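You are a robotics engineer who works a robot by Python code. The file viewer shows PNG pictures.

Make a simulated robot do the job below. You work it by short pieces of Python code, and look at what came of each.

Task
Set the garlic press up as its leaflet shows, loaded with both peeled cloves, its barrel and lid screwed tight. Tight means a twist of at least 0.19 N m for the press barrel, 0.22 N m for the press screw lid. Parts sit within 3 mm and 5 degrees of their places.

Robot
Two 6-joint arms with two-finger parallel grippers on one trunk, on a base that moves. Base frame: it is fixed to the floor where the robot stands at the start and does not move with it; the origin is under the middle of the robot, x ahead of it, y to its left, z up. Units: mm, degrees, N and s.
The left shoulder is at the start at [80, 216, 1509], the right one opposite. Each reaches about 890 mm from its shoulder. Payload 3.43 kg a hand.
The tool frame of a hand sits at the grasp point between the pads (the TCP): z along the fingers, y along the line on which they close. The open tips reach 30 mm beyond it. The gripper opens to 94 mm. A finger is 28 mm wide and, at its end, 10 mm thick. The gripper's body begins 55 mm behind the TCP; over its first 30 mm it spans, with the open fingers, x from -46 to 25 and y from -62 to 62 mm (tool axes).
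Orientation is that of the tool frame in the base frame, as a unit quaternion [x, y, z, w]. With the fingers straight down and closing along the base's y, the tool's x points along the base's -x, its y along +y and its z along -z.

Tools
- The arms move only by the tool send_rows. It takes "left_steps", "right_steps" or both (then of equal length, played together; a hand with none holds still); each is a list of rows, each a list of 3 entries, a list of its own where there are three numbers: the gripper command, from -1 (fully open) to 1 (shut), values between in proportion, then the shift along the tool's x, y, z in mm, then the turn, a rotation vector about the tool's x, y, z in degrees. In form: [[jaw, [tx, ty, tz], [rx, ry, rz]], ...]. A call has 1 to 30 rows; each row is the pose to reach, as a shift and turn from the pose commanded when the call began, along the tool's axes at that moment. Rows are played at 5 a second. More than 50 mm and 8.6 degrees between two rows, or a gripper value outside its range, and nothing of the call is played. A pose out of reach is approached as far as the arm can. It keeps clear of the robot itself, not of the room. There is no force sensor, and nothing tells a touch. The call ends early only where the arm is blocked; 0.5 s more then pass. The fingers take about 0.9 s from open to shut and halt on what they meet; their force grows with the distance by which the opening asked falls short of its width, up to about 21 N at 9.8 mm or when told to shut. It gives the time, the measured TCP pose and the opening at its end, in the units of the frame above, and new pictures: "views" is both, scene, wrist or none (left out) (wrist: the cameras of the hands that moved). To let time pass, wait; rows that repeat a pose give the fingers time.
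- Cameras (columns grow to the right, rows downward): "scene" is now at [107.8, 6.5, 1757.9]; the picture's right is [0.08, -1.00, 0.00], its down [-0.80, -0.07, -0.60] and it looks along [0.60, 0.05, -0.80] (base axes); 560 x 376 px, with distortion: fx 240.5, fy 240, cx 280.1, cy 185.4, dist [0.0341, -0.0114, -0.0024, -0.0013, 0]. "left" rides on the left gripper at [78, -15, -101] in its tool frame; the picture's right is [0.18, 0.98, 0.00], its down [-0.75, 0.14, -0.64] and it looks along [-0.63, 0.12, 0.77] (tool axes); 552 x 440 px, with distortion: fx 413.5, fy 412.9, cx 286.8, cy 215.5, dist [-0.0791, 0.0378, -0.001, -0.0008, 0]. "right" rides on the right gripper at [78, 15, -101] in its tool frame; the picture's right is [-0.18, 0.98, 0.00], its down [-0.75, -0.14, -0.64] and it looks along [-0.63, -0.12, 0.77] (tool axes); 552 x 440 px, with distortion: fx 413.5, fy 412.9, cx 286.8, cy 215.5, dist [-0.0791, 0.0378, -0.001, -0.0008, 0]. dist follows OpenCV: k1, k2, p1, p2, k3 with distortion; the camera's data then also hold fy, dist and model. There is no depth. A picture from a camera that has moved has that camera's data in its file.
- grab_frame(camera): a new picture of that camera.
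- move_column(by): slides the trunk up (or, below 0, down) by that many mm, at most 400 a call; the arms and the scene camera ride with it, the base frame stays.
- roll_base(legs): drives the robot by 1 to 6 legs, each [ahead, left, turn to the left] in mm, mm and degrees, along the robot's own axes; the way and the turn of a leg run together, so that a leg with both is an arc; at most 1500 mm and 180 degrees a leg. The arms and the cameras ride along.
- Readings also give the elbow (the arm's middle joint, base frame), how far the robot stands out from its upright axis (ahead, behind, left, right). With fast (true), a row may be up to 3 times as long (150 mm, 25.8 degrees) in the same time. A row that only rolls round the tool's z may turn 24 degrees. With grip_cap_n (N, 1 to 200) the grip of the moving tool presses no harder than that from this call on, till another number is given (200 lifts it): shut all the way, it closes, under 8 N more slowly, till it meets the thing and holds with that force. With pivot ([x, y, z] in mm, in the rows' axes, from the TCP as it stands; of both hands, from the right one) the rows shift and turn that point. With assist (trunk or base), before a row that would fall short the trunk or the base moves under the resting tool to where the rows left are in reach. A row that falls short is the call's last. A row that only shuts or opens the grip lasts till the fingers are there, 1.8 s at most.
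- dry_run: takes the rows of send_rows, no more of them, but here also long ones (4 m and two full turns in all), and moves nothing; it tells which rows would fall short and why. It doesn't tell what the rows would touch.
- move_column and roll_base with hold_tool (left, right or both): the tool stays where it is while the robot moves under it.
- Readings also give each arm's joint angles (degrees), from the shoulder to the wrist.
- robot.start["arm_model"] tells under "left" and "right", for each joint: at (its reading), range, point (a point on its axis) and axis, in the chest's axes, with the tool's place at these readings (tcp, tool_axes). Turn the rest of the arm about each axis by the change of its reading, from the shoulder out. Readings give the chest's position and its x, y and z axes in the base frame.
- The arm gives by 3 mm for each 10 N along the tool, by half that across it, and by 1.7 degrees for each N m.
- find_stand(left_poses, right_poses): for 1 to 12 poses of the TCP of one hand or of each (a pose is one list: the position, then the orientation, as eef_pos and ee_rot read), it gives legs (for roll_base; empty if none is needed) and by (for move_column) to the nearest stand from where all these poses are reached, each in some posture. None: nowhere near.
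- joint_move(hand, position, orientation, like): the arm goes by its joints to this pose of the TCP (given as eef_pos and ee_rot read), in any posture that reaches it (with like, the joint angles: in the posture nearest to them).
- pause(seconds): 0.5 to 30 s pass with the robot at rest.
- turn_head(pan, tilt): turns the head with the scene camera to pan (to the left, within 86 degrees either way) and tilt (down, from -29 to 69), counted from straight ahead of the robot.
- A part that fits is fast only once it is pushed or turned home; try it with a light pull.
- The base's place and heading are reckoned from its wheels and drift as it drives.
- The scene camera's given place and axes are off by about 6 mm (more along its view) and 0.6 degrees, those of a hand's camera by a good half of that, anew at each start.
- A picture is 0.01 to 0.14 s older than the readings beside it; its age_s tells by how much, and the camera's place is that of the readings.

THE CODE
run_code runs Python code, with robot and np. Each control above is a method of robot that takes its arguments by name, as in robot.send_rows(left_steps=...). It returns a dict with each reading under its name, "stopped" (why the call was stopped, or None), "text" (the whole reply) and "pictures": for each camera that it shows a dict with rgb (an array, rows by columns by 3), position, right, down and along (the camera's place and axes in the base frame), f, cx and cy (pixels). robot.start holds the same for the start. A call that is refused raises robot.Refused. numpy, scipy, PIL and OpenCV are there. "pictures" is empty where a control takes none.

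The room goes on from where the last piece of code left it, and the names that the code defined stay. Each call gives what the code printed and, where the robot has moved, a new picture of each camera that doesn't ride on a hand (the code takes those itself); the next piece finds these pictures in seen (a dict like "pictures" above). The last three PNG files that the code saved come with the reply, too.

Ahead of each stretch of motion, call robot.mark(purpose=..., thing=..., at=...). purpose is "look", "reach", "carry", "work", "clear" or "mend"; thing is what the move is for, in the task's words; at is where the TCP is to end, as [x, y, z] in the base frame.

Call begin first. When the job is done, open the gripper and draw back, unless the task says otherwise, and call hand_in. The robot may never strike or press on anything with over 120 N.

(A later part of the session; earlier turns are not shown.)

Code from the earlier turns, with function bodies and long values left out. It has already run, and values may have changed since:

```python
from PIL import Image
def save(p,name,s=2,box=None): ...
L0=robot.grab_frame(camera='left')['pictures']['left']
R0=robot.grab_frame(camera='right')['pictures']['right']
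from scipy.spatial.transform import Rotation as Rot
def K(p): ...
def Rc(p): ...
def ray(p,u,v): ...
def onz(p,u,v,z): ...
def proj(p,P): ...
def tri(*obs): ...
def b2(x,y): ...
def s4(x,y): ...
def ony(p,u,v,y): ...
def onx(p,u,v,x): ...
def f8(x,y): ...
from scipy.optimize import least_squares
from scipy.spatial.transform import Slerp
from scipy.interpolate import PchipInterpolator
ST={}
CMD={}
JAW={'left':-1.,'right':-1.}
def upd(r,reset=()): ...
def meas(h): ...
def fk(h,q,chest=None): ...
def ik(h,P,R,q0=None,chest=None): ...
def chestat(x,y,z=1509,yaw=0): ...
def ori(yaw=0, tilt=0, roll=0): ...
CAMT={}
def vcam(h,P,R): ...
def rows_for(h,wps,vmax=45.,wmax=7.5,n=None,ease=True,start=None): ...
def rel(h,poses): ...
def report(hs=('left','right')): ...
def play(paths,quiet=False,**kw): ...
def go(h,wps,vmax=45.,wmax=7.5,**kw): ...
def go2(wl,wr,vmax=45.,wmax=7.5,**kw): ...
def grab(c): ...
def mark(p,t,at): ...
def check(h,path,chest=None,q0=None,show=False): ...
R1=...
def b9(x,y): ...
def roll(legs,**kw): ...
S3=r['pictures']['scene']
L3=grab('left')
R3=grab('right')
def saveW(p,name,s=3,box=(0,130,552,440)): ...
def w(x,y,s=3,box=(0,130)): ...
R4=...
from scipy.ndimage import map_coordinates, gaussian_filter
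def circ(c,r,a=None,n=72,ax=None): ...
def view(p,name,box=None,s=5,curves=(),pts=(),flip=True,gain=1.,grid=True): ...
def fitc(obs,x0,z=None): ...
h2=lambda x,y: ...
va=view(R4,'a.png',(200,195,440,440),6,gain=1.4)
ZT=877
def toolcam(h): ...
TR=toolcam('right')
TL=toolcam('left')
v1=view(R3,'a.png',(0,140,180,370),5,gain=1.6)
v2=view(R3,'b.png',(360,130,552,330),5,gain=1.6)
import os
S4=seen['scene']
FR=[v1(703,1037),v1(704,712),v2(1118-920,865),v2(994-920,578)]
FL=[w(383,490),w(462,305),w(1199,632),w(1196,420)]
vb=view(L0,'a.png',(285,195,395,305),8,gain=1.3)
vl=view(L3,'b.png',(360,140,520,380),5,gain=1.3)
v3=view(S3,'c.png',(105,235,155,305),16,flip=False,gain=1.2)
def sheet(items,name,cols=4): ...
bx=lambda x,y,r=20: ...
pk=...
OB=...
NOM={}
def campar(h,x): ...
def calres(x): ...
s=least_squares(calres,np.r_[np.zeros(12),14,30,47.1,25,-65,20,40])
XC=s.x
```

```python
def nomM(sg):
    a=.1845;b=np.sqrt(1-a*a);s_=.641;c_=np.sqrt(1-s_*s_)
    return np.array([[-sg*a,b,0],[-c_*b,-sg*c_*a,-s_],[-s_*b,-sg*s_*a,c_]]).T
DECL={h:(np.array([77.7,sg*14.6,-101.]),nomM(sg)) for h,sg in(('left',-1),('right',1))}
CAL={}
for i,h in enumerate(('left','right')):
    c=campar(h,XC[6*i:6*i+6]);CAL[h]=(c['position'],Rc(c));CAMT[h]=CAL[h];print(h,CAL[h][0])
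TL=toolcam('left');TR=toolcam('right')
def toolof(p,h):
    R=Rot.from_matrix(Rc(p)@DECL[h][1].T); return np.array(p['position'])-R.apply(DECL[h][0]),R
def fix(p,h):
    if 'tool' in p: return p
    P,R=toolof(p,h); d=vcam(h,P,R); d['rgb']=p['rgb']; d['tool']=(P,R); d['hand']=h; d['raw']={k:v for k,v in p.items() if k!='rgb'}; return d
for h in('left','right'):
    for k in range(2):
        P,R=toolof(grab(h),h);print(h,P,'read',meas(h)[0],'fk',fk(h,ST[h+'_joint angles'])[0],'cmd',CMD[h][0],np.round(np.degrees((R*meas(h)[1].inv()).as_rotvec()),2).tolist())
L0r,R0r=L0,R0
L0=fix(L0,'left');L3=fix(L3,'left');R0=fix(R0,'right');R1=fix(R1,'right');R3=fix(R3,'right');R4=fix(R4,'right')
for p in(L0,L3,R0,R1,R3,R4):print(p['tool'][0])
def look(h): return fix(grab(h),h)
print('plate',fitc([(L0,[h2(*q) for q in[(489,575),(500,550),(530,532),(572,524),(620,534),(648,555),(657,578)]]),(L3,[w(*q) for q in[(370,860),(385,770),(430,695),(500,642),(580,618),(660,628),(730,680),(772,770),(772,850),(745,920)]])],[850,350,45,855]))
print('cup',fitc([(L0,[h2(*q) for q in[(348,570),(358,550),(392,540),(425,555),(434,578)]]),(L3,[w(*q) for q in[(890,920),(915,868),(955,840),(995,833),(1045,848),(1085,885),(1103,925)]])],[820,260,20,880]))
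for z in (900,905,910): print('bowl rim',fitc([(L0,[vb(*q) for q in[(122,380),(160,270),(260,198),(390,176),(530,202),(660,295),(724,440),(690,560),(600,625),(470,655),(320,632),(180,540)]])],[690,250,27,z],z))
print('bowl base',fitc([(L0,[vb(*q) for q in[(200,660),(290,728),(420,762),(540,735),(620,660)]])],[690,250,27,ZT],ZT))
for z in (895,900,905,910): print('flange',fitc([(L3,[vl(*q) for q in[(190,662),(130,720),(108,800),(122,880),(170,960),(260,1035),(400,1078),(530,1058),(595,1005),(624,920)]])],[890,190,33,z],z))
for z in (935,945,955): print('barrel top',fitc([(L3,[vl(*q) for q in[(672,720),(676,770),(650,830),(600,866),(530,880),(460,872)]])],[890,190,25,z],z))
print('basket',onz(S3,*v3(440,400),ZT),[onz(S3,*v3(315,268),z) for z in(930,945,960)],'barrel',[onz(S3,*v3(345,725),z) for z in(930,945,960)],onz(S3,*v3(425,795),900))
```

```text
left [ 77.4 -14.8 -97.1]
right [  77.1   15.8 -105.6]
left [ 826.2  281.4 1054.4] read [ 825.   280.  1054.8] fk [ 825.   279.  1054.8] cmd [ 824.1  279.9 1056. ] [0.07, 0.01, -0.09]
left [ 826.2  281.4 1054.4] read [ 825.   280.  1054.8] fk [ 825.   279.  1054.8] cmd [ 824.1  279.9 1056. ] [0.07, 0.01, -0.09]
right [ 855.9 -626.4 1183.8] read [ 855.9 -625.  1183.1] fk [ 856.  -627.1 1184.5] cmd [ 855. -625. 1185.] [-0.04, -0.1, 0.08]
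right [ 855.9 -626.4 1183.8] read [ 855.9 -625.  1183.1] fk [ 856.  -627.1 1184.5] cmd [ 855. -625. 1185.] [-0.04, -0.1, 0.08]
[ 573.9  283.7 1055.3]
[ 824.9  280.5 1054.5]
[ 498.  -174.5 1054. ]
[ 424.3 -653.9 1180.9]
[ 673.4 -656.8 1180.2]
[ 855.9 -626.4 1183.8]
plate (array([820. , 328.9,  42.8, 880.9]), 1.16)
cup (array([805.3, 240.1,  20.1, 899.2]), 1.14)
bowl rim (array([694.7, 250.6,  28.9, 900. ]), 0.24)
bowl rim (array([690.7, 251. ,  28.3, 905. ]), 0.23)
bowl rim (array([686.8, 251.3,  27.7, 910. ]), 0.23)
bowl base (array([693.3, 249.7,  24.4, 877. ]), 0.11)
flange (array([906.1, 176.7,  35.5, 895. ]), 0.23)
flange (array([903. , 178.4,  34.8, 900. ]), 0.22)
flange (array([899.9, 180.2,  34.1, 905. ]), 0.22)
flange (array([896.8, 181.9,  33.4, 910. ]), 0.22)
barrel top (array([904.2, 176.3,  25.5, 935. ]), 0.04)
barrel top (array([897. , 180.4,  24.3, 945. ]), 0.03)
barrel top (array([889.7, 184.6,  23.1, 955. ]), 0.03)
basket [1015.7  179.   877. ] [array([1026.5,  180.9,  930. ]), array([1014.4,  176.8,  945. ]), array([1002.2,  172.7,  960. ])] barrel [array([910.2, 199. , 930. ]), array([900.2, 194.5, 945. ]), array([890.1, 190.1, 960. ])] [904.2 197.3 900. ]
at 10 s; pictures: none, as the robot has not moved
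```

```python
from scipy.spatial import cKDTree
ZT=875
pc=[onz(R4,*va(*q),ZT+8) for q in[(68,962),(472,572),(1098,1012)]];print('plate',pc)
cb=onz(R4,*va(385,915),ZT+8);print('col',cb,onx(R4,*va(372,730),cb[0]),ony(R4,*va(372,730),cb[1]))
for z in(940,945,950):
    o=fitc([(R4,[va(*q) for q in[(428,880),(450,970),(530,1050),(690,1097),(830,1060),(910,980),(933,900),(900,770),(800,680),(670,645)]])],[900,-700,35,z],z)[0]
    ax=pc[1]-pc[2];ax/=np.linalg.norm(ax);bb=np.array([-ax[1],ax[0],0]);print(z,o,'off mid line',(np.r_[o[:2],0]-(pc[0]+pc[1])/2)@bb, 'yaw',np.degrees(np.arctan2(ax[1],ax[0])))
print('lid',fitc([(R4,[va(*q) for q in[(705,400),(745,452),(800,482),(860,490),(920,475),(965,435)]])],[1000,-850,25,ZT],ZT),'piston',fitc([(R4,[va(*q) for q in[(1090,890),(1110,945),(1160,983),(1210,993),(1260,975)]])],[870,-800,15,ZT],ZT))
print('leaf',onz(R1,*w(104,912),ZT),onz(R1,*w(1392,930),ZT),[onx(R3,*w(828,421),x) for x in(720,730)])
W1=onz(S3,858/3-.5,668/3-.5,ZT);W2=onz(S3,575/3-.5,832/3-.5,ZT);print('whisk',W1,W2,ony(S3,796/3-.5,475/3-.5,W1[1]),ony(S3,457/3-.5,625/3-.5,W2[1]), 'garlic by S3',onz(S3,982/3-.5,785/3-.5,ZT))
print('holder',[onz(L0,*h2(*q),ZT+12) for q in[(268,0),(272,545),(45,0)]],'green wire',[onx(L0,*h2(*q),590) for q in[(160,130),(150,250),(100,320),(0,355)]])
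print('T',[onz(R0,*h2(*q),ZT+25) for q in[(484,322),(626,297),(632,340),(492,366)]],onz(R0,*h2(556,300),ZT))
print('wall',[onz(R4,*w(*q),ZT) for q in[(10,865),(600,495),(1170,130)]],[onz(L3,*w(*q),ZT) for q in[(400,25),(1270,122)]])
```

```text
plate [array([ 979.9, -657.6,  883. ]), array([ 995.6, -765.8,  883. ]), array([ 857.1, -785.3,  883. ])]
col [ 951.  -705.2  883. ] [ 951.  -702.7  946. ] [ 953.9 -705.2  939.9]
940 [ 906.4 -725.9   38.9  940. ] off mid line -2.6966404768125436 yaw 8.008725190378584
945 [ 904.7 -723.6   38.3  945. ] off mid line -0.18461542343146853 yaw 8.008725190378584
950 [ 903.  -721.3   37.7  950. ] off mid line 2.3274229432745184 yaw 8.008725190378584
lid (array([ 985.7, -862. ,   29.1,  875. ]), 0.12) piston (array([ 861. , -818.2,   17.3,  875. ]), 0.04)
leaf [ 577.3 -420.   875. ] [ 571.6 -851.4  875. ] [array([ 720. , -661.3, 1140.9]), array([ 730. , -661.7, 1134.5])]
whisk [ 814.3 -403.9  875. ] [821.4  20.4 875. ] [ 957.8 -403.9 1145.2] [ 978.5   20.4 1127.6] garlic by S3 [ 577.5 -429.8  875. ]
holder [array([568.5, 191.1, 887. ]), array([813.2, 182.6, 887. ]), array([580., 125., 887.])] green wire [array([590. , 178.4, 942.4]), array([ 590. ,  198.7, 1001.1]), array([ 590. ,  199.8, 1027.3]), array([ 590. ,  189.3, 1041.1])]
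T [array([ 574.8, -221.5,  900. ]), array([ 573.8, -168.6,  900. ]), array([ 592.5, -169. ,  900. ]), array([ 594.6, -223.4,  900. ])] [ 584.9 -197.   875. ]
wall [array([1060.1, -465. ,  875. ]), array([1055.6, -694.4,  875. ]), array([ 1051.6, -1054.2,   875. ])] [array([1070.1,  471.6,  875. ]), array([1074.5,  167.5,  875. ])]
at 10 s; pictures: none, as the robot has not moved
```

```python
def quad(a,b,c,d,st=6):
    a,b,c,d=[np.array(x,float) for x in(a,b,c,d)];n=int(np.linalg.norm(b-a)/st)+2;m=int(np.linalg.norm(d-a)/st)+2
    u,v=np.meshgrid(np.linspace(0,1,n),np.linspace(0,1,m));u=u.ravel()[:,None];v=v.ravel()[:,None]
    return (a*(1-u)+b*u)*(1-v)+(d*(1-u)+c*u)*v
def boxp(lo,hi,st=4):
    g=[np.linspace(l,h,max(2,int((h-l)/st)+1)) for l,h in zip(lo,hi)];P=np.array(np.meshgrid(*g)).reshape(3,-1).T
    return P[np.any((P==np.array(lo,float))|(P==np.array(hi,float)),1)]
def cylp(c,r,z0,z1,ri=0,st=3):
    o=[circ([c[0],c[1],z],r,n=int(6.3*r/st)+4) for z in np.linspace(z0,z1,int((z1-z0)/st)+2)]
    o+=[circ([c[0],c[1],z],rr,n=int(6.3*rr/st)+4) for rr in np.arange(ri,r,st) for z in(z0,z1)]
    return np.vstack(o)
RC=np.array([904.7,-723.6,0]);SY=8.
def stf(P): return Rot.from_euler('z',SY,degrees=True).apply(P)+np.r_[RC[:2],0]
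OBS={}
def setobs(**k):
    for n,v in k.items():
        if v is None: OBS.pop(n,None)
        else: OBS[n]=cKDTree(v)
setobs(leaf=quad([577,-420,875],[571,-852,875],[724,-854,1141],[730,-422,1141]),foot=quad([577,-420,878],[571,-852,878],[757,-856,878],[766,-424,878],10),
 whisk=quad([820,22,875],[814,-406,875],[962,-408,1143],[970,20,1143]),wall=quad([1078,700,875],[1048,-1200,875],[1048,-1200,1500],[1078,700,1500],12),
 ring=cylp(RC,38.3,933,945,26),col=stf(np.vstack([boxp([48,-14,883],[72,14,945]),boxp([36,-13,933],[48,13,945])])),plate=stf(boxp([-55,-55,875],[85,55,883])),
 piston=np.vstack([cylp([861,-818],18,875,892),cylp([861,-818],7,892,910)]),lid=np.vstack([cylp([985.5,-862],29,875,905),cylp([985.5,-862],5,905,960)]),
 block=boxp([793,-908,875],[865,-876,912]),pan=boxp([770,-1130,875],[1020,-950,905],8),
 loops=np.vstack([boxp([570,122,875],[820,192,893],6)]+[np.c_[np.full(120,x),158+50*np.cos(np.linspace(0,6.28,120)),z-62+62*np.sin(np.linspace(0,6.28,120))] for x,z in((597,1042),(663,1030),(732,1025),(800,1015))]),
 thermo=boxp([945,262,875],[1020,405,925],6),cup=cylp([805,240],21,875,900),basket=cylp([1015,165],24,875,945),barrel=np.vstack([cylp([903,178],25.5,875,938),cylp([903,178],35,893,900)]))
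def handpts(gap):
    f=[boxp([-14,gap/2,5],[14,gap/2+10,30],3),boxp([-14,gap/2,-55],[14,gap/2+14,5],4)]
    f+=[x*np.array([1,-1,1]) for x in f]
    w_=max(52,gap/2+15)
    return np.vstack(f),np.vstack([boxp([-46,-w_,-85],[25,w_,-55],6),boxp([-50,-50,-125],[40,50,-85],8)])
def seg(a,b,n=25): return np.linspace(a,b,n)
def clear(h,P,R,gap=60,chest=None,q0=None,skip=(),lim=60):
    q,e=ik(h,np.array(P,float),R,q0,chest);_,_,pts=fk(h,q,chest)
    F,B=handpts(gap);P=np.array(P,float)
    parts={'fing':(R.apply(F)+P,0),'body':(R.apply(B)+P,0),'cam':(R.apply(DECL[h][0])[None]+P,28),'neck':(seg(P+R.apply([0,0,-125]),pts[5],8),42),'fore':(seg(pts[4],pts[5]),42),'elb':(np.vstack([seg(pts[3],pts[4],8),seg(pts[1],pts[3])]),55)}
    out=[]
    for n,(X,r_) in parts.items():
        for o,T in OBS.items():
            if o in skip: continue
            d=T.query(X,distance_upper_bound=lim+r_)[0].min()-r_
            if d<lim: out.append((round(float(d)),n+'-'+o))
        on=X[(X[:,0]>525)]
        if len(on) and on[:,2].min()-r_-ZT<lim: out.append((round(float(on[:,2].min()-r_-ZT)),n+'-table'))
    return q,round(e,1),sorted(out)
def tipat(T,R,loc): return np.array(T,float)-R.apply(loc)
Q0={'right':[0,40,0,60,0,-90,0],'left':[0,40,0,60,0,-90,0]}
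for bx_,by_,bz in[(300,-1000,1400),(330,-1050,1400),(330,-1000,1509),(330,-950,1450)]:
  for hd,th in[(55,38),(65,38),(55,45)]:
    R=ori(hd,th);u=np.array([np.cos(np.radians(hd-10)),np.sin(np.radians(hd-10)),0])
    P=tipat(RC-u*18+[0,0,903],R,[-7,0,26])
    print((bx_,by_,bz),hd,th,*clear('right',P,R,57,chestat(bx_,by_,bz),Q0['right'],lim=45))
```

```text
(300, -1000, 1400) 55 38 [-40.   35.7   0.   52.5  11.7 -51.8 -19.3] 0.0 [(3, 'fing-ring'), (4, 'fing-plate'), (12, 'fing-table'), (21, 'cam-block'), (31, 'fore-leaf'), (34, 'fing-col'), (35, 'body-ring'), (36, 'fing-piston'), (37, 'body-piston')]
(300, -1000, 1400) 65 38 [-37.2  38.3   0.   47.9  20.9 -53.5 -35.4] 0.0 [(3, 'fing-ring'), (4, 'fing-plate'), (12, 'fing-table'), (13, 'cam-block'), (27, 'fing-col'), (35, 'body-ring'), (37, 'body-piston'), (40, 'cam-piston'), (44, 'fing-piston')]
(300, -1000, 1400) 55 45 [-39.4  31.8   0.   55.8  15.7 -44.8 -22.4] 0.0 [(2, 'fing-plate'), (5, 'cam-block'), (6, 'fing-ring'), (10, 'fing-table'), (28, 'body-piston'), (30, 'cam-table'), (30, 'fing-piston'), (34, 'fing-col'), (37, 'body-ring'), (38, 'cam-foot'), (41, 'body-block'), (42, 'cam-piston'), (42, 'fore-leaf')]
(330, -1050, 1400) 55 38 [-45.8  38.8   0.   47.    7.6 -48.4 -12.4] 0.0 [(3, 'fing-ring'), (4, 'fing-plate'), (12, 'fing-table'), (21, 'cam-block'), (34, 'fing-col'), (35, 'body-ring'), (36, 'fing-piston'), (37, 'body-piston'), (37, 'fore-leaf')]
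(330, -1050, 1400) 65 38 [-43.   40.9   0.   43.2  17.7 -49.5 -29.4] 0.0 [(3, 'fing-ring'), (4, 'fing-plate'), (12, 'fing-table'), (13, 'cam-block'), (27, 'fing-col'), (35, 'body-ring'), (37, 'body-piston'), (40, 'cam-piston'), (44, 'fing-piston')]
(330, -1050, 1400) 55 45 [-45.4  34.5   0.   51.1  10.3 -41.5 -14.5] 0.0 [(2, 'fing-plate'), (5, 'cam-block'), (6, 'fing-ring'), (10, 'fing-table'), (28, 'body-piston'), (30, 'cam-table'), (30, 'fing-piston'), (34, 'fing-col'), (37, 'body-ring'), (38, 'cam-foot'), (41, 'body-block'), (42, 'cam-piston')]
(330, -1000, 1509) 55 38 [-42.   45.5   0.   12.5  21.6 -22.  -30.4] 1.6 [(3, 'fing-ring'), (4, 'fing-plate'), (12, 'fing-table'), (19, 'fore-leaf'), (21, 'cam-block'), (34, 'fing-col'), (35, 'body-ring'), (36, 'fing-piston'), (37, 'body-piston')]
(330, -1000, 1509) 65 38 [-39.2  45.9   0.   12.5  35.  -27.3 -52.7] 8.5 [(3, 'fing-ring'), (4, 'fing-plate'), (12, 'fing-table'), (13, 'cam-block'), (27, 'fing-col'), (35, 'body-ring'), (37, 'body-piston'), (40, 'cam-piston'), (41, 'fore-leaf'), (44, 'fing-piston')]
(330, -1000, 1509) 55 45 [-41.5  39.8   0.   19.7  32.4 -17.9 -40.7] 0.0 [(2, 'fing-plate'), (5, 'cam-block'), (6, 'fing-ring'), (10, 'fing-table'), (28, 'body-piston'), (30, 'cam-table'), (30, 'fing-piston'), (33, 'fore-leaf'), (34, 'fing-col'), (37, 'body-ring'), (38, 'cam-foot'), (41, 'body-block'), (42, 'cam-piston')]
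(330, -950, 1450) 55 38 [-37.8  25.4   0.   60.8  13.7 -50.3 -22.6] 0.0 [(3, 'fing-ring'), (4, 'fing-plate'), (12, 'fing-table'), (21, 'cam-block'), (27, 'fore-leaf'), (34, 'fing-col'), (35, 'body-ring'), (36, 'fing-piston'), (37, 'body-piston')]
(330, -950, 1450) 65 38 [-34.8  27.7   0.   57.   22.8 -53.  -38.9] 0.0 [(3, 'fing-ring'), (4, 'fing-plate'), (12, 'fing-table'), (13, 'cam-block'), (27, 'fing-col'), (35, 'body-ring'), (37, 'body-piston'), (40, 'cam-piston'), (44, 'fing-piston')]
(330, -950, 1450) 55 45 [-37.1  22.1   0.   62.4  18.8 -42.5 -27. ] 0.0 [(2, 'fing-plate'), (5, 'cam-block'), (6, 'fing-ring'), (10, 'fing-table'), (28, 'body-piston'), (30, 'cam-table'), (30, 'fing-piston'), (34, 'fing-col'), (37, 'body-ring'), (38, 'cam-foot'), (38, 'fore-leaf'), (41, 'body-block'), (42, 'cam-piston')]
at 10 s; pictures: none, as the robot has not moved
```

```python
def chk(h,path,gap=None,chest=None,q0=None,skip=(),lim=30,extra=None):
    q=q0;w_={};emax=0;qs=[]
    for P,R,j in path:
        q,e,o=clear(h,P,R,gap or 47.1*(1-j),chest,q,skip,lim);emax=max(emax,e);qs.append(q)
        for d,n in o: w_[n]=min(w_.get(n,999),d)
    qs=np.array(qs);print(h,len(path),'rows; ik',emax,'qmin',qs.min(0),'qmax',qs.max(0),sorted((d,n) for n,d in w_.items()))
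    return qs
def dry(h,path):
    t=robot.dry_run(**{h+'_steps':rel(h,path[:30])})['text'];print(t);return 'short' not in t
def jaw(g): return float(np.clip(1-2*g/94.2,-1,1))
RB=ori(-55,0)
CMD['left']=(np.array([825,280,1055.]),CMD['left'][1])
path=rows_for('left',[([875,245,1052],ori(-25,0),-1),([903,178,1010],RB,-1)])
chk('left',path); print(clear('left',[903,178,940],RB,80))
if dry('left',path):
    mark('reach','press barrel',[903,178,1010]);play({'left':path});L5=look('left')
    v5=view(L5,'a.png',(100,150,460,440),4,gain=1.2)
```

```text
left 7 rows; ik 0 qmin [  -3.4   25.5    0.    52.9    0.  -107.8  -51.5] qmax [  7.8  38.1   0.   82.4   0.1 -91.  -11.2] []
(array([ -3.4,  43.9,   0. ,  29. ,   0. , -73. , -51.5]), 0.0, [(11, 'fing-barrel'), (35, 'fing-table'), (38, 'fing-loops'), (42, 'body-loops'), (43, 'fing-thermo'), (44, 'fing-basket'), (47, 'cam-loops'), (53, 'body-basket'), (57, 'body-barrel')])
every row is in reach
Traceback (most recent call last):
  File "code23", line 17, in <module>
    mark('reach','press barrel',[903,178,1010]);play({'left':path});L5=look('left')
                                                ~~~~^^^^^^^^^^^^^^^
  File "code8", line 41, in play
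    r=robot.send_rows(**{h+'_steps':rel(h,v[a:a+sz]) for h,v in paths.items()},**kw)
Refused: row 5 steps farther than a row can; nothing moved
at 10 s; pictures: scene
```

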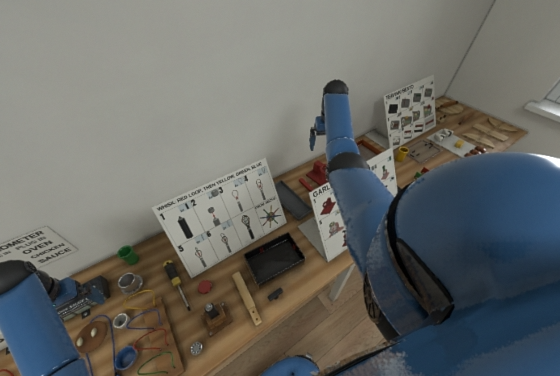

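```python
def rows_for(h,wps,vmax=45.,wmax=7.8,n=None,ease=True,start=None):
    P0,R0_=start or CMD[h]
    Ps=[P0]+[np.array(w_[0],float) for w_ in wps]; Rs=[R0_]+[w_[1] for w_ in wps]; Js=[JAW[h]]+[w_[2] for w_ in wps]
    d=[]
    for i in range(len(wps)):
        rv=np.degrees((Rs[i].inv()*Rs[i+1]).as_rotvec()); v=wps[i][3] if len(wps[i])>3 else vmax
        d.append(max(np.linalg.norm(Ps[i+1]-Ps[i])/v,np.linalg.norm(rv)/wmax,1e-2))
    s=np.r_[0,np.cumsum(d)]
    fp=PchipInterpolator(s,np.array(Ps)) if len(wps)>1 else (lambda t:Ps[0]+(Ps[1]-Ps[0])*t/s[-1])
    sl=Slerp(s,Rot.concatenate(Rs))
    N=n or max(1,int(np.ceil(s[-1]))+(1 if ease and s[-1]>1.5 else 0))
    while True:
        w_=np.ones(N)
        if ease and N>=3: w_[0]=w_[-1]=.55
        t=np.clip(np.cumsum(w_)/w_.sum()*s[-1],0,s[-1])
        out=[(np.array(fp(x)),sl(x),float(np.interp(x,s,Js))) for x in t]
        ok=True;pp,pr=P0,R0_
        for P,R,j in out:
            if np.linalg.norm(P-pp)>49.5 or np.degrees((pr.inv()*R).magnitude())>8.3: ok=False
            pp,pr=P,R
        if ok or n: return out
        N+=1
path=rows_for('left',[([875,245,1052],ori(-25,0),-1),([903,178,1010],RB,-1)])
chk('left',path)
mark('reach','press barrel',[903,178,1010]);play({'left':path});L5=look('left');print(L5['tool'][0])
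v5=view(L5,'a.png',(100,150,460,440),4,gain=1.2)
```

```text
left 9 rows; ik 0 qmin [  -3.4   25.7    0.    52.9    0.  -107.7  -51.5] qmax [  7.4  38.1   0.   82.    0.1 -91.  -11. ] []
left at [ 904.1  179.1 1008.8] err [ 1.1  1.1 -1.2] rot err [-0.   0.4 -0.2] gap 94.2 q [ -3.6  38.4   0.   52.3   0.  -91.1 -51.4]
base [251.9, -2.7, -0.4] chest [252.9, -0.9, 1507.9] t 12.1
[ 904.4  178.7 1008.5]
at 12 s; pictures: scene, a.png
```

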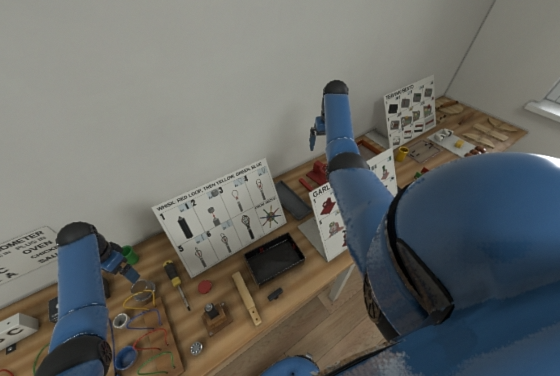

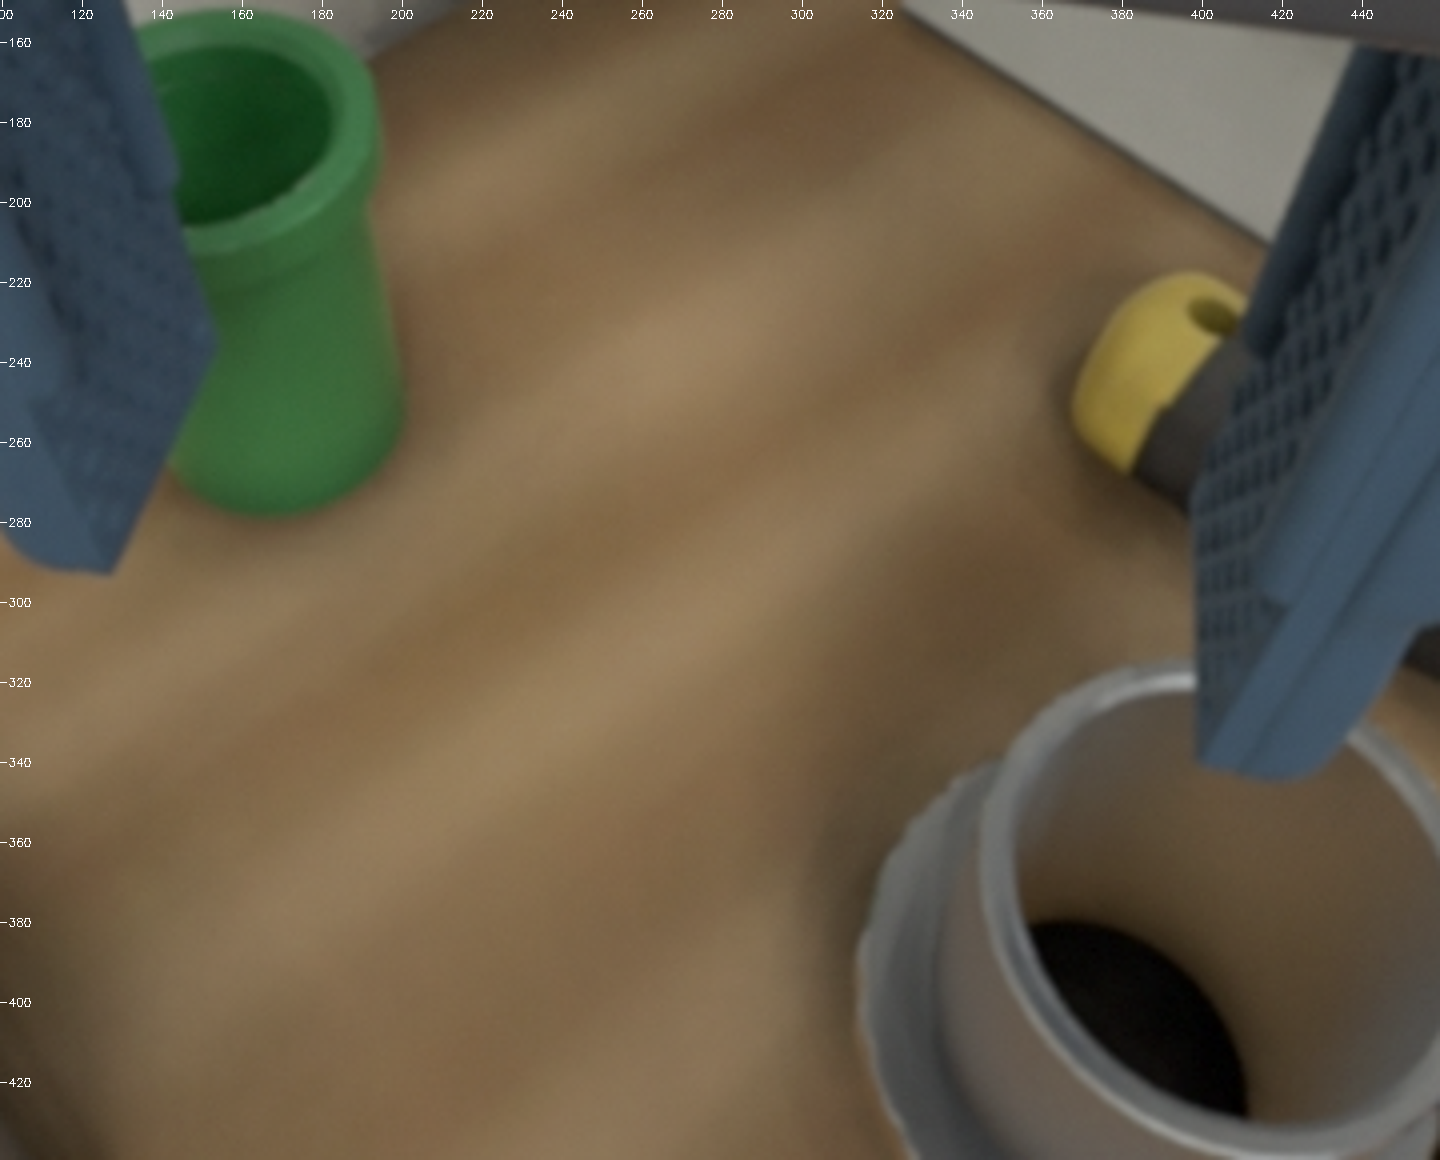

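```python
top5=[v5(*q) for q in[(980,840),(995,770),(1040,712),(1110,670),(1180,660),(1370,725),(1425,790),(995,950),(1050,1055),(1140,1125),(1280,1160),(1400,1130)]]
top3=[vl(*q) for q in[(672,720),(676,770),(650,830),(600,866),(530,880),(460,872)]]
fl5=[v5(*q) for q in[(990,765),(925,815),(880,880),(858,970),(870,1070),(905,1150)]]
fl3=[vl(*q) for q in[(190,662),(130,720),(108,800),(122,880),(170,960),(260,1035),(400,1078),(530,1058),(595,1005),(624,920)]]
print('top',fitc([(L5,top5),(L3,top3)],[900,180,25,940]));print('flange',fitc([(L5,fl5),(L3,fl3)],[900,180,35,900]))
for z in(930,940,950):print(fitc([(L5,top5)],[900,180,25,z],z))
print('basket base',fitc([(L5,[v5(*q) for q in[(180,480),(220,508),(275,518),(330,503),(380,465),(405,410)]])],[1010,170,20,ZT],ZT))
for z in(940,950,960):print('basket top',fitc([(L5,[v5(*q) for q in[(140,28),(230,8),(310,22),(365,70),(378,130),(350,190),(280,235),(200,252)]])],[1010,170,20,z],z))
print(proj(L5,[[903,178,938],[903,178,900]]), L5['position'],L5['raw']['position'])
```

```text
top (array([849.8, 168.6,  20.4, 976.3]), 2.79)
flange (array([901.7, 179.8,  34.5, 904. ]), 4.29)
(array([850.6, 145.1,  27.4, 930. ]), 0.27)
(array([850.5, 150.2,  25.9, 940. ]), 0.25)
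(array([850.4, 155.2,  24.3, 950. ]), 0.24)
basket base (array([1012. ,  163.5,   20.7,  875. ]), 0.15)
basket top (array([1016. ,  160.9,   25.4,  940. ]), 0.45)
basket top (array([1005.9,  165.3,   23.8,  950. ]), 0.42)
basket top (array([995.8, 169.7,  22.3, 960. ]), 0.39)
[[283.1 105.6]
 [283.8  73.4]] [ 848.8  233.9 1106. ] [ 848.8  234.2 1109.9]
at 12 s; pictures: none, as the robot has not moved
```

```python
S5=grab('scene')
pk=sheet([(S4,(70,230,220,376),6),(S5,(70,230,220,376),6)],'a.png',2)
view(L5,'b.png',(0,130,552,440),3,gain=1.2)
```

```text
at 12 s; pictures: a.png, b.png
```

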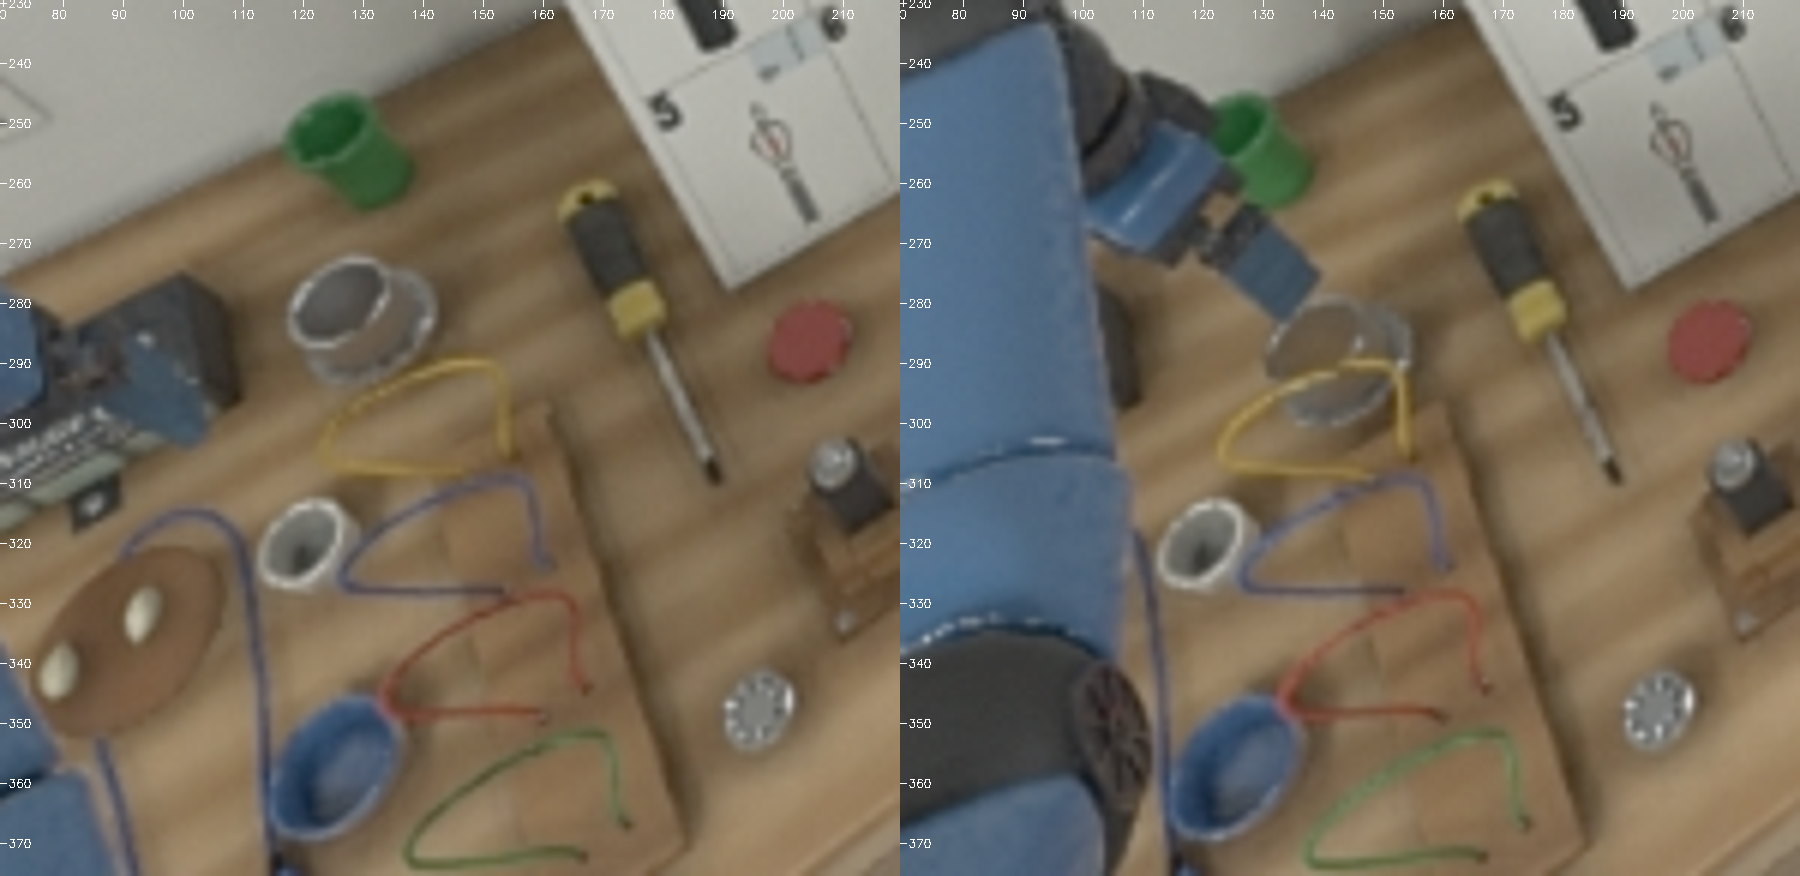

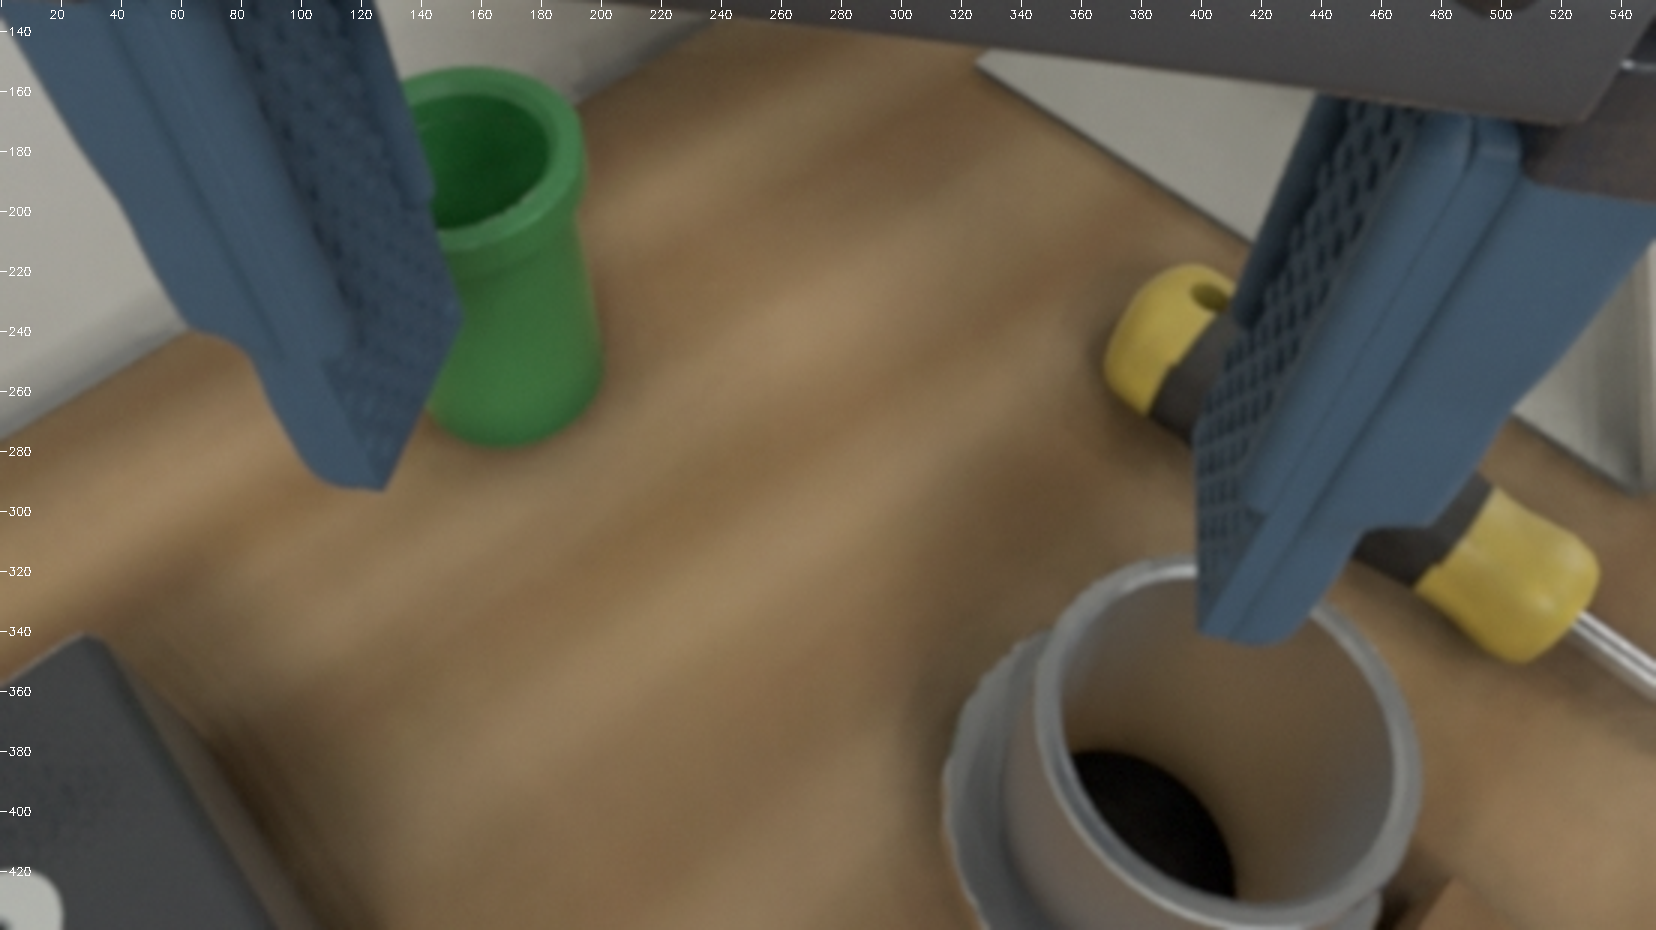

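```python
p5=lambda x,y:(70+(x+.5)/6-.5,230+(y+.5)/6-.5)
# the head camera's offset against the hand camera, from basket base, bowl rim, cup rim, barrel top
for n,q,X in(('basket',(368,170),[1012,163.5,875]),('bowl',(337,768),[692,250,903]),('cup',(302,545),[805,240,899]),('barrel',(1318-900,348),[850.5,150,940])):
    print(n,onz(S5,*p5(*q),X[2])-X)
h1=onz(S5,*p5(507,455),890);h2_=onz(S5,*p5(465,472),890);print('yellow holes',h1,h2_)
print([onx(S5,*p5(*q),h1[0]) for q in[(503,400),(495,365),(450,365),(390,388),(340,420),(322,455),(345,468),(400,468)]])
for q in[(548,565),(585,688),(628,825)]:print(onz(S5,*p5(*q),890))
print('holder corners',onz(S5,*p5(548,405),890),onz(L5,*w(1450,880),890),onz(S5,*p5(685,845),890))
print('green holes by hand cam',onz(L0,*h2(186,70),890),onz(L0,*h2(116,56),890))
```

```text
basket [14.8 17.7  0. ]
bowl [-1.3  7.2  0. ]
cup [ 1.  12.2  0. ]
barrel [ 1.5 16.7  0. ]
yellow holes [793.3 154.5 890. ] [797.8 175.6 890. ]
[array([793.3, 135.2, 947.4]), array([793.3, 125.4, 984.4]), array([ 793.3,  138.4, 1007.3]), array([ 793.3,  162.5, 1016.8]), array([ 793.3,  186.3, 1013.9]), array([793.3, 203.4, 993.3]), array([793.3, 202.9, 970.4]), array([793.3, 189.3, 940.8])]
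[725.3 152.3 890. ]
[658.8 153.6 890. ]
[591.4 154.2 890. ]
holder corners [806.8 128.3 890. ] [809.4 120.1 890. ] [568.1 134.7 890. ]
green holes by hand cam [592.5 166.1 890. ] [591.9 145.1 890. ]
at 12 s; pictures: none, as the robot has not moved
```

```python
t_=np.linspace(0,6.283,160)
def loop(x,y): return np.c_[np.full(160,x),y+41*np.cos(t_),np.where(np.sin(t_)>0,980+38*np.sin(t_),980+90*np.sin(t_))]
BAR=np.array([850.5,150,940.])
setobs(loops=np.vstack([boxp([568,120,875],[812,188,893],6)]+[loop(x,y) for x,y in((592,155),(659,153),(725,151),(792,150))]),barrel=np.vstack([cylp(BAR,25.7,875,940),cylp(BAR,35,893,900)]),basket=cylp([1012,163.5],25,875,943))
for yw in(-90,-70,-55,-35,-20,0,15,30,45):
    print(yw,*clear('left',[850.5,150,946],ori(yw,0),72,lim=35))
for z in(895,900,905):print(fitc([(L5,fl5+[w(1378,895),w(1376,925)])],[850,150,35,z],z))
```

```text
-90 [ -6.9  28.8   0.   57.6   0.  -86.3 -82.9] 0.0 [(7, 'body-loops'), (10, 'fing-barrel'), (16, 'fing-loops')]
-70 [ -6.9  28.7   0.   57.6   0.  -86.3 -62.9] 0.0 [(2, 'body-loops'), (10, 'fing-barrel'), (16, 'fing-loops'), (31, 'cam-loops')]
-55 [ -6.9  28.7   0.   57.6   0.  -86.3 -47.9] 0.0 [(3, 'body-loops'), (10, 'fing-barrel'), (15, 'fing-loops'), (20, 'cam-loops')]
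-35 [ -6.9  28.7   0.   57.6   0.  -86.3 -27.9] 0.0 [(8, 'body-loops'), (10, 'cam-loops'), (10, 'fing-barrel'), (18, 'fing-loops')]
-20 [ -6.9  28.7   0.   57.6   0.  -86.3 -12.9] 0.0 [(8, 'cam-loops'), (10, 'fing-barrel'), (18, 'body-loops'), (26, 'fing-loops')]
0 [ -6.9  28.7   0.   57.6   0.  -86.3   7.1] 0.0 [(8, 'cam-loops'), (10, 'fing-barrel'), (23, 'body-loops'), (34, 'fing-loops')]
15 [ -6.9  28.7   0.   57.6   0.  -86.3  22.1] 0.0 [(10, 'fing-barrel'), (11, 'cam-loops'), (20, 'body-loops'), (27, 'fing-loops')]
30 [ -6.9  28.7   0.   57.6   0.  -86.3  37.1] 0.0 [(10, 'fing-barrel'), (11, 'body-loops'), (17, 'cam-loops'), (21, 'fing-loops')]
45 [ -6.9  28.7   0.   57.6   0.  -86.3  52.1] 0.0 [(4, 'body-loops'), (10, 'fing-barrel'), (15, 'fing-loops'), (28, 'cam-loops')]
(array([849.9, 147.5,  35.6, 895. ]), 0.16)
(array([849.8, 149.5,  34.8, 900. ]), 0.16)
(array([849.8, 151.6,  33.9, 905. ]), 0.16)
at 12 s; pictures: none, as the robot has not moved
```

```python
RB=ori(18,0)
path=rows_for('left',[([880,163,1005],ori(-15,0),jaw(84)),([850.5,150,992],RB,jaw(76))])
chk('left',path)
mark('reach','press barrel',[850.5,150,948]);play({'left':path});L6=look('left');print(L6['tool'][0])
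v6=view(L6,'a.png',(130,180,430,440),5,gain=1.2,curves=[circ(BAR,25.9),circ([850.5,150,900],34.8)])
```

```text
left 11 rows; ik 0 qmin [ -6.9  27.8   0.   53.7   0.  -95.3 -47.2] qmax [ -3.6  37.7   0.   67.5   0.  -91.4  25.1] [(25, 'fing-barrel'), (30, 'fing-loops')]
left at [851.  149.1 989. ] err [ 0.5 -0.9 -3. ] rot err [ 0.4  0.2 -0.3] gap 76.6 q [ -7.1  28.    0.   66.8  -0.4 -95.   24.9]
base [251.9, -2.7, -0.4] chest [252.9, -1.1, 1507.9] t 14.7
[852.2 151.4 990.4]
at 15 s; pictures: scene, a.png
```

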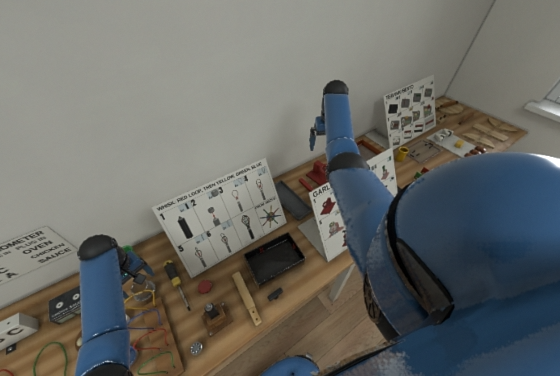

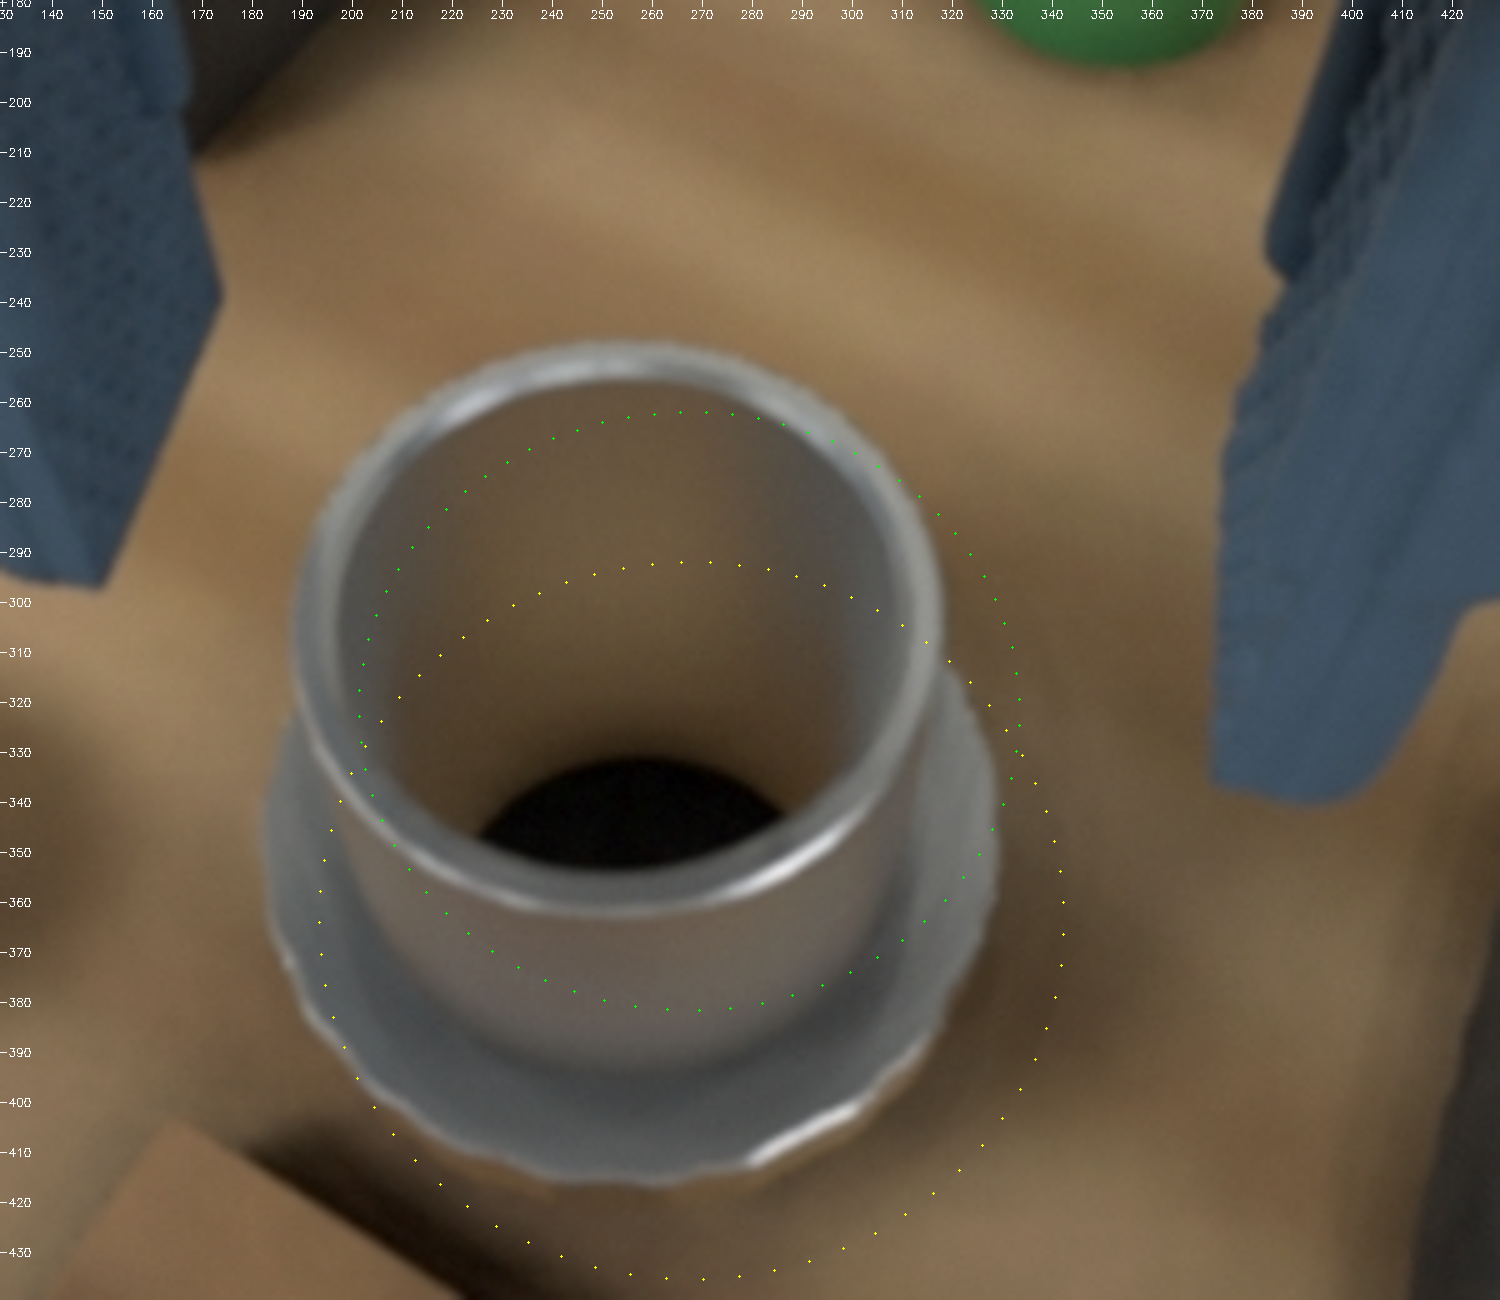

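```python
def edgepts(p,pts,rng=2.5,pol=0,sig=.7):
    """refine picked outline points of a closed curve to the strongest edge along the radial direction"""
    im=gaussian_filter(p['rgb'].astype(float),(sig,sig,0));pts=np.array(pts);c=pts.mean(0);out=[]
    for q in pts:
        n=(q-c)/np.linalg.norm(q-c);t=np.arange(-rng,rng+.01,.1);xy=q+t[:,None]*n
        v=np.array([map_coordinates(im[...,k],[xy[:,1],xy[:,0]],order=3,prefilter=False) for k in range(3)]);g=np.linalg.norm(np.gradient(v,axis=1),axis=0)
        out.append(xy[g.argmax()])
    return out
top6=[v6(*q) for q in[(293,620),(318,520),(385,430),(490,365),(620,341),(750,365),(865,440),(925,530),(944,620),(922,725),(855,830),(750,895),(610,918),(480,895),(370,820),(310,730)]]
fl6=[v6(*q) for q in[(285,735),(263,850),(278,950),(335,1055),(430,1140),(560,1182),(690,1180),(820,1128),(920,1052),(980,940),(998,840),(980,730)]]
print('top',fitc([(L5,top5),(L6,top6)],[850,150,25,940]));print('flange',fitc([(L5,fl5),(L6,fl6)],[850,150,35,900]))
for z in(935,940,945,950):print(fitc([(L6,top6)],[850,150,25,z],z),fitc([(L5,top5)],[850,150,25,z],z))
print('basket base',fitc([(L5,[v5(*q) for q in[(180,480),(220,508),(275,518),(330,503),(380,465),(405,410)]]),(L6,[v6(*q) for q in[(975,5),(1030,48),(1120,69),(1200,50),(1240,22)]])],[1010,170,20,ZT]))
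print('holder corner',tri((L5,*w(1450,880)),(L6,*v6(172,1120))))
print('tips L6',[ony(TL,*v6(*q),y) for q,y in(((103,592),38.3),((225,297),38.3),((1212,785),-38.3))])
```

```text
top (array([849.8, 155.2,  24.6, 949.7]), 0.42)
flange (array([849.3, 155.4,  32.6, 914.1]), 0.22)
(array([856.5, 160. ,  27.3, 935. ]), 0.16) (array([850.5, 147.7,  26.6, 935. ]), 0.26)
(array([854.1, 158.4,  26.4, 940. ]), 0.15) (array([850.5, 150.2,  25.9, 940. ]), 0.25)
(array([851.6, 156.9,  25.5, 945. ]), 0.15) (array([850.4, 152.7,  25.1, 945. ]), 0.24)
(array([849.2, 155.3,  24.6, 950. ]), 0.14) (array([850.4, 155.2,  24.3, 950. ]), 0.24)
basket base (array([1007.5,  165.5,   20.1,  880.6]), 0.52)
holder corner (array([811.4, 157.1, 953.6]), [10.2, 10.2])
tips L6 [array([13.8, 38.3, 29.4]), array([-12.8,  38.3,  29.3]), array([ 13.7, -38.3,  29.6])]
at 15 s; pictures: none, as the robot has not moved
```

```python
P=np.array([848.2,154.3,956.5])
mark('reach','press barrel',P)
path=rows_for('left',[([848.4,154,978],RB,jaw(76),20),(P,RB,jaw(72),15)])+[(P,RB,1.)]
play({'left':path});L7=look('left');print(L7['tool'][0])
v7=view(L7,'a.png',(130,140,430,400),5,gain=1.2)
```

```text
left at [848.4 154.4 956.9] err [0.2 0.1 0.4] rot err [ 0.4 -0.1  0.1] gap 48.1 q [ -6.5  27.8   0.   61.1  -0.2 -89.   24.7]
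base [251.9, -2.7, -0.4] chest [253.0, -1.2, 1507.9] t 16.9
[849.7 155.6 956.7]
at 17 s; pictures: scene, a.png
```

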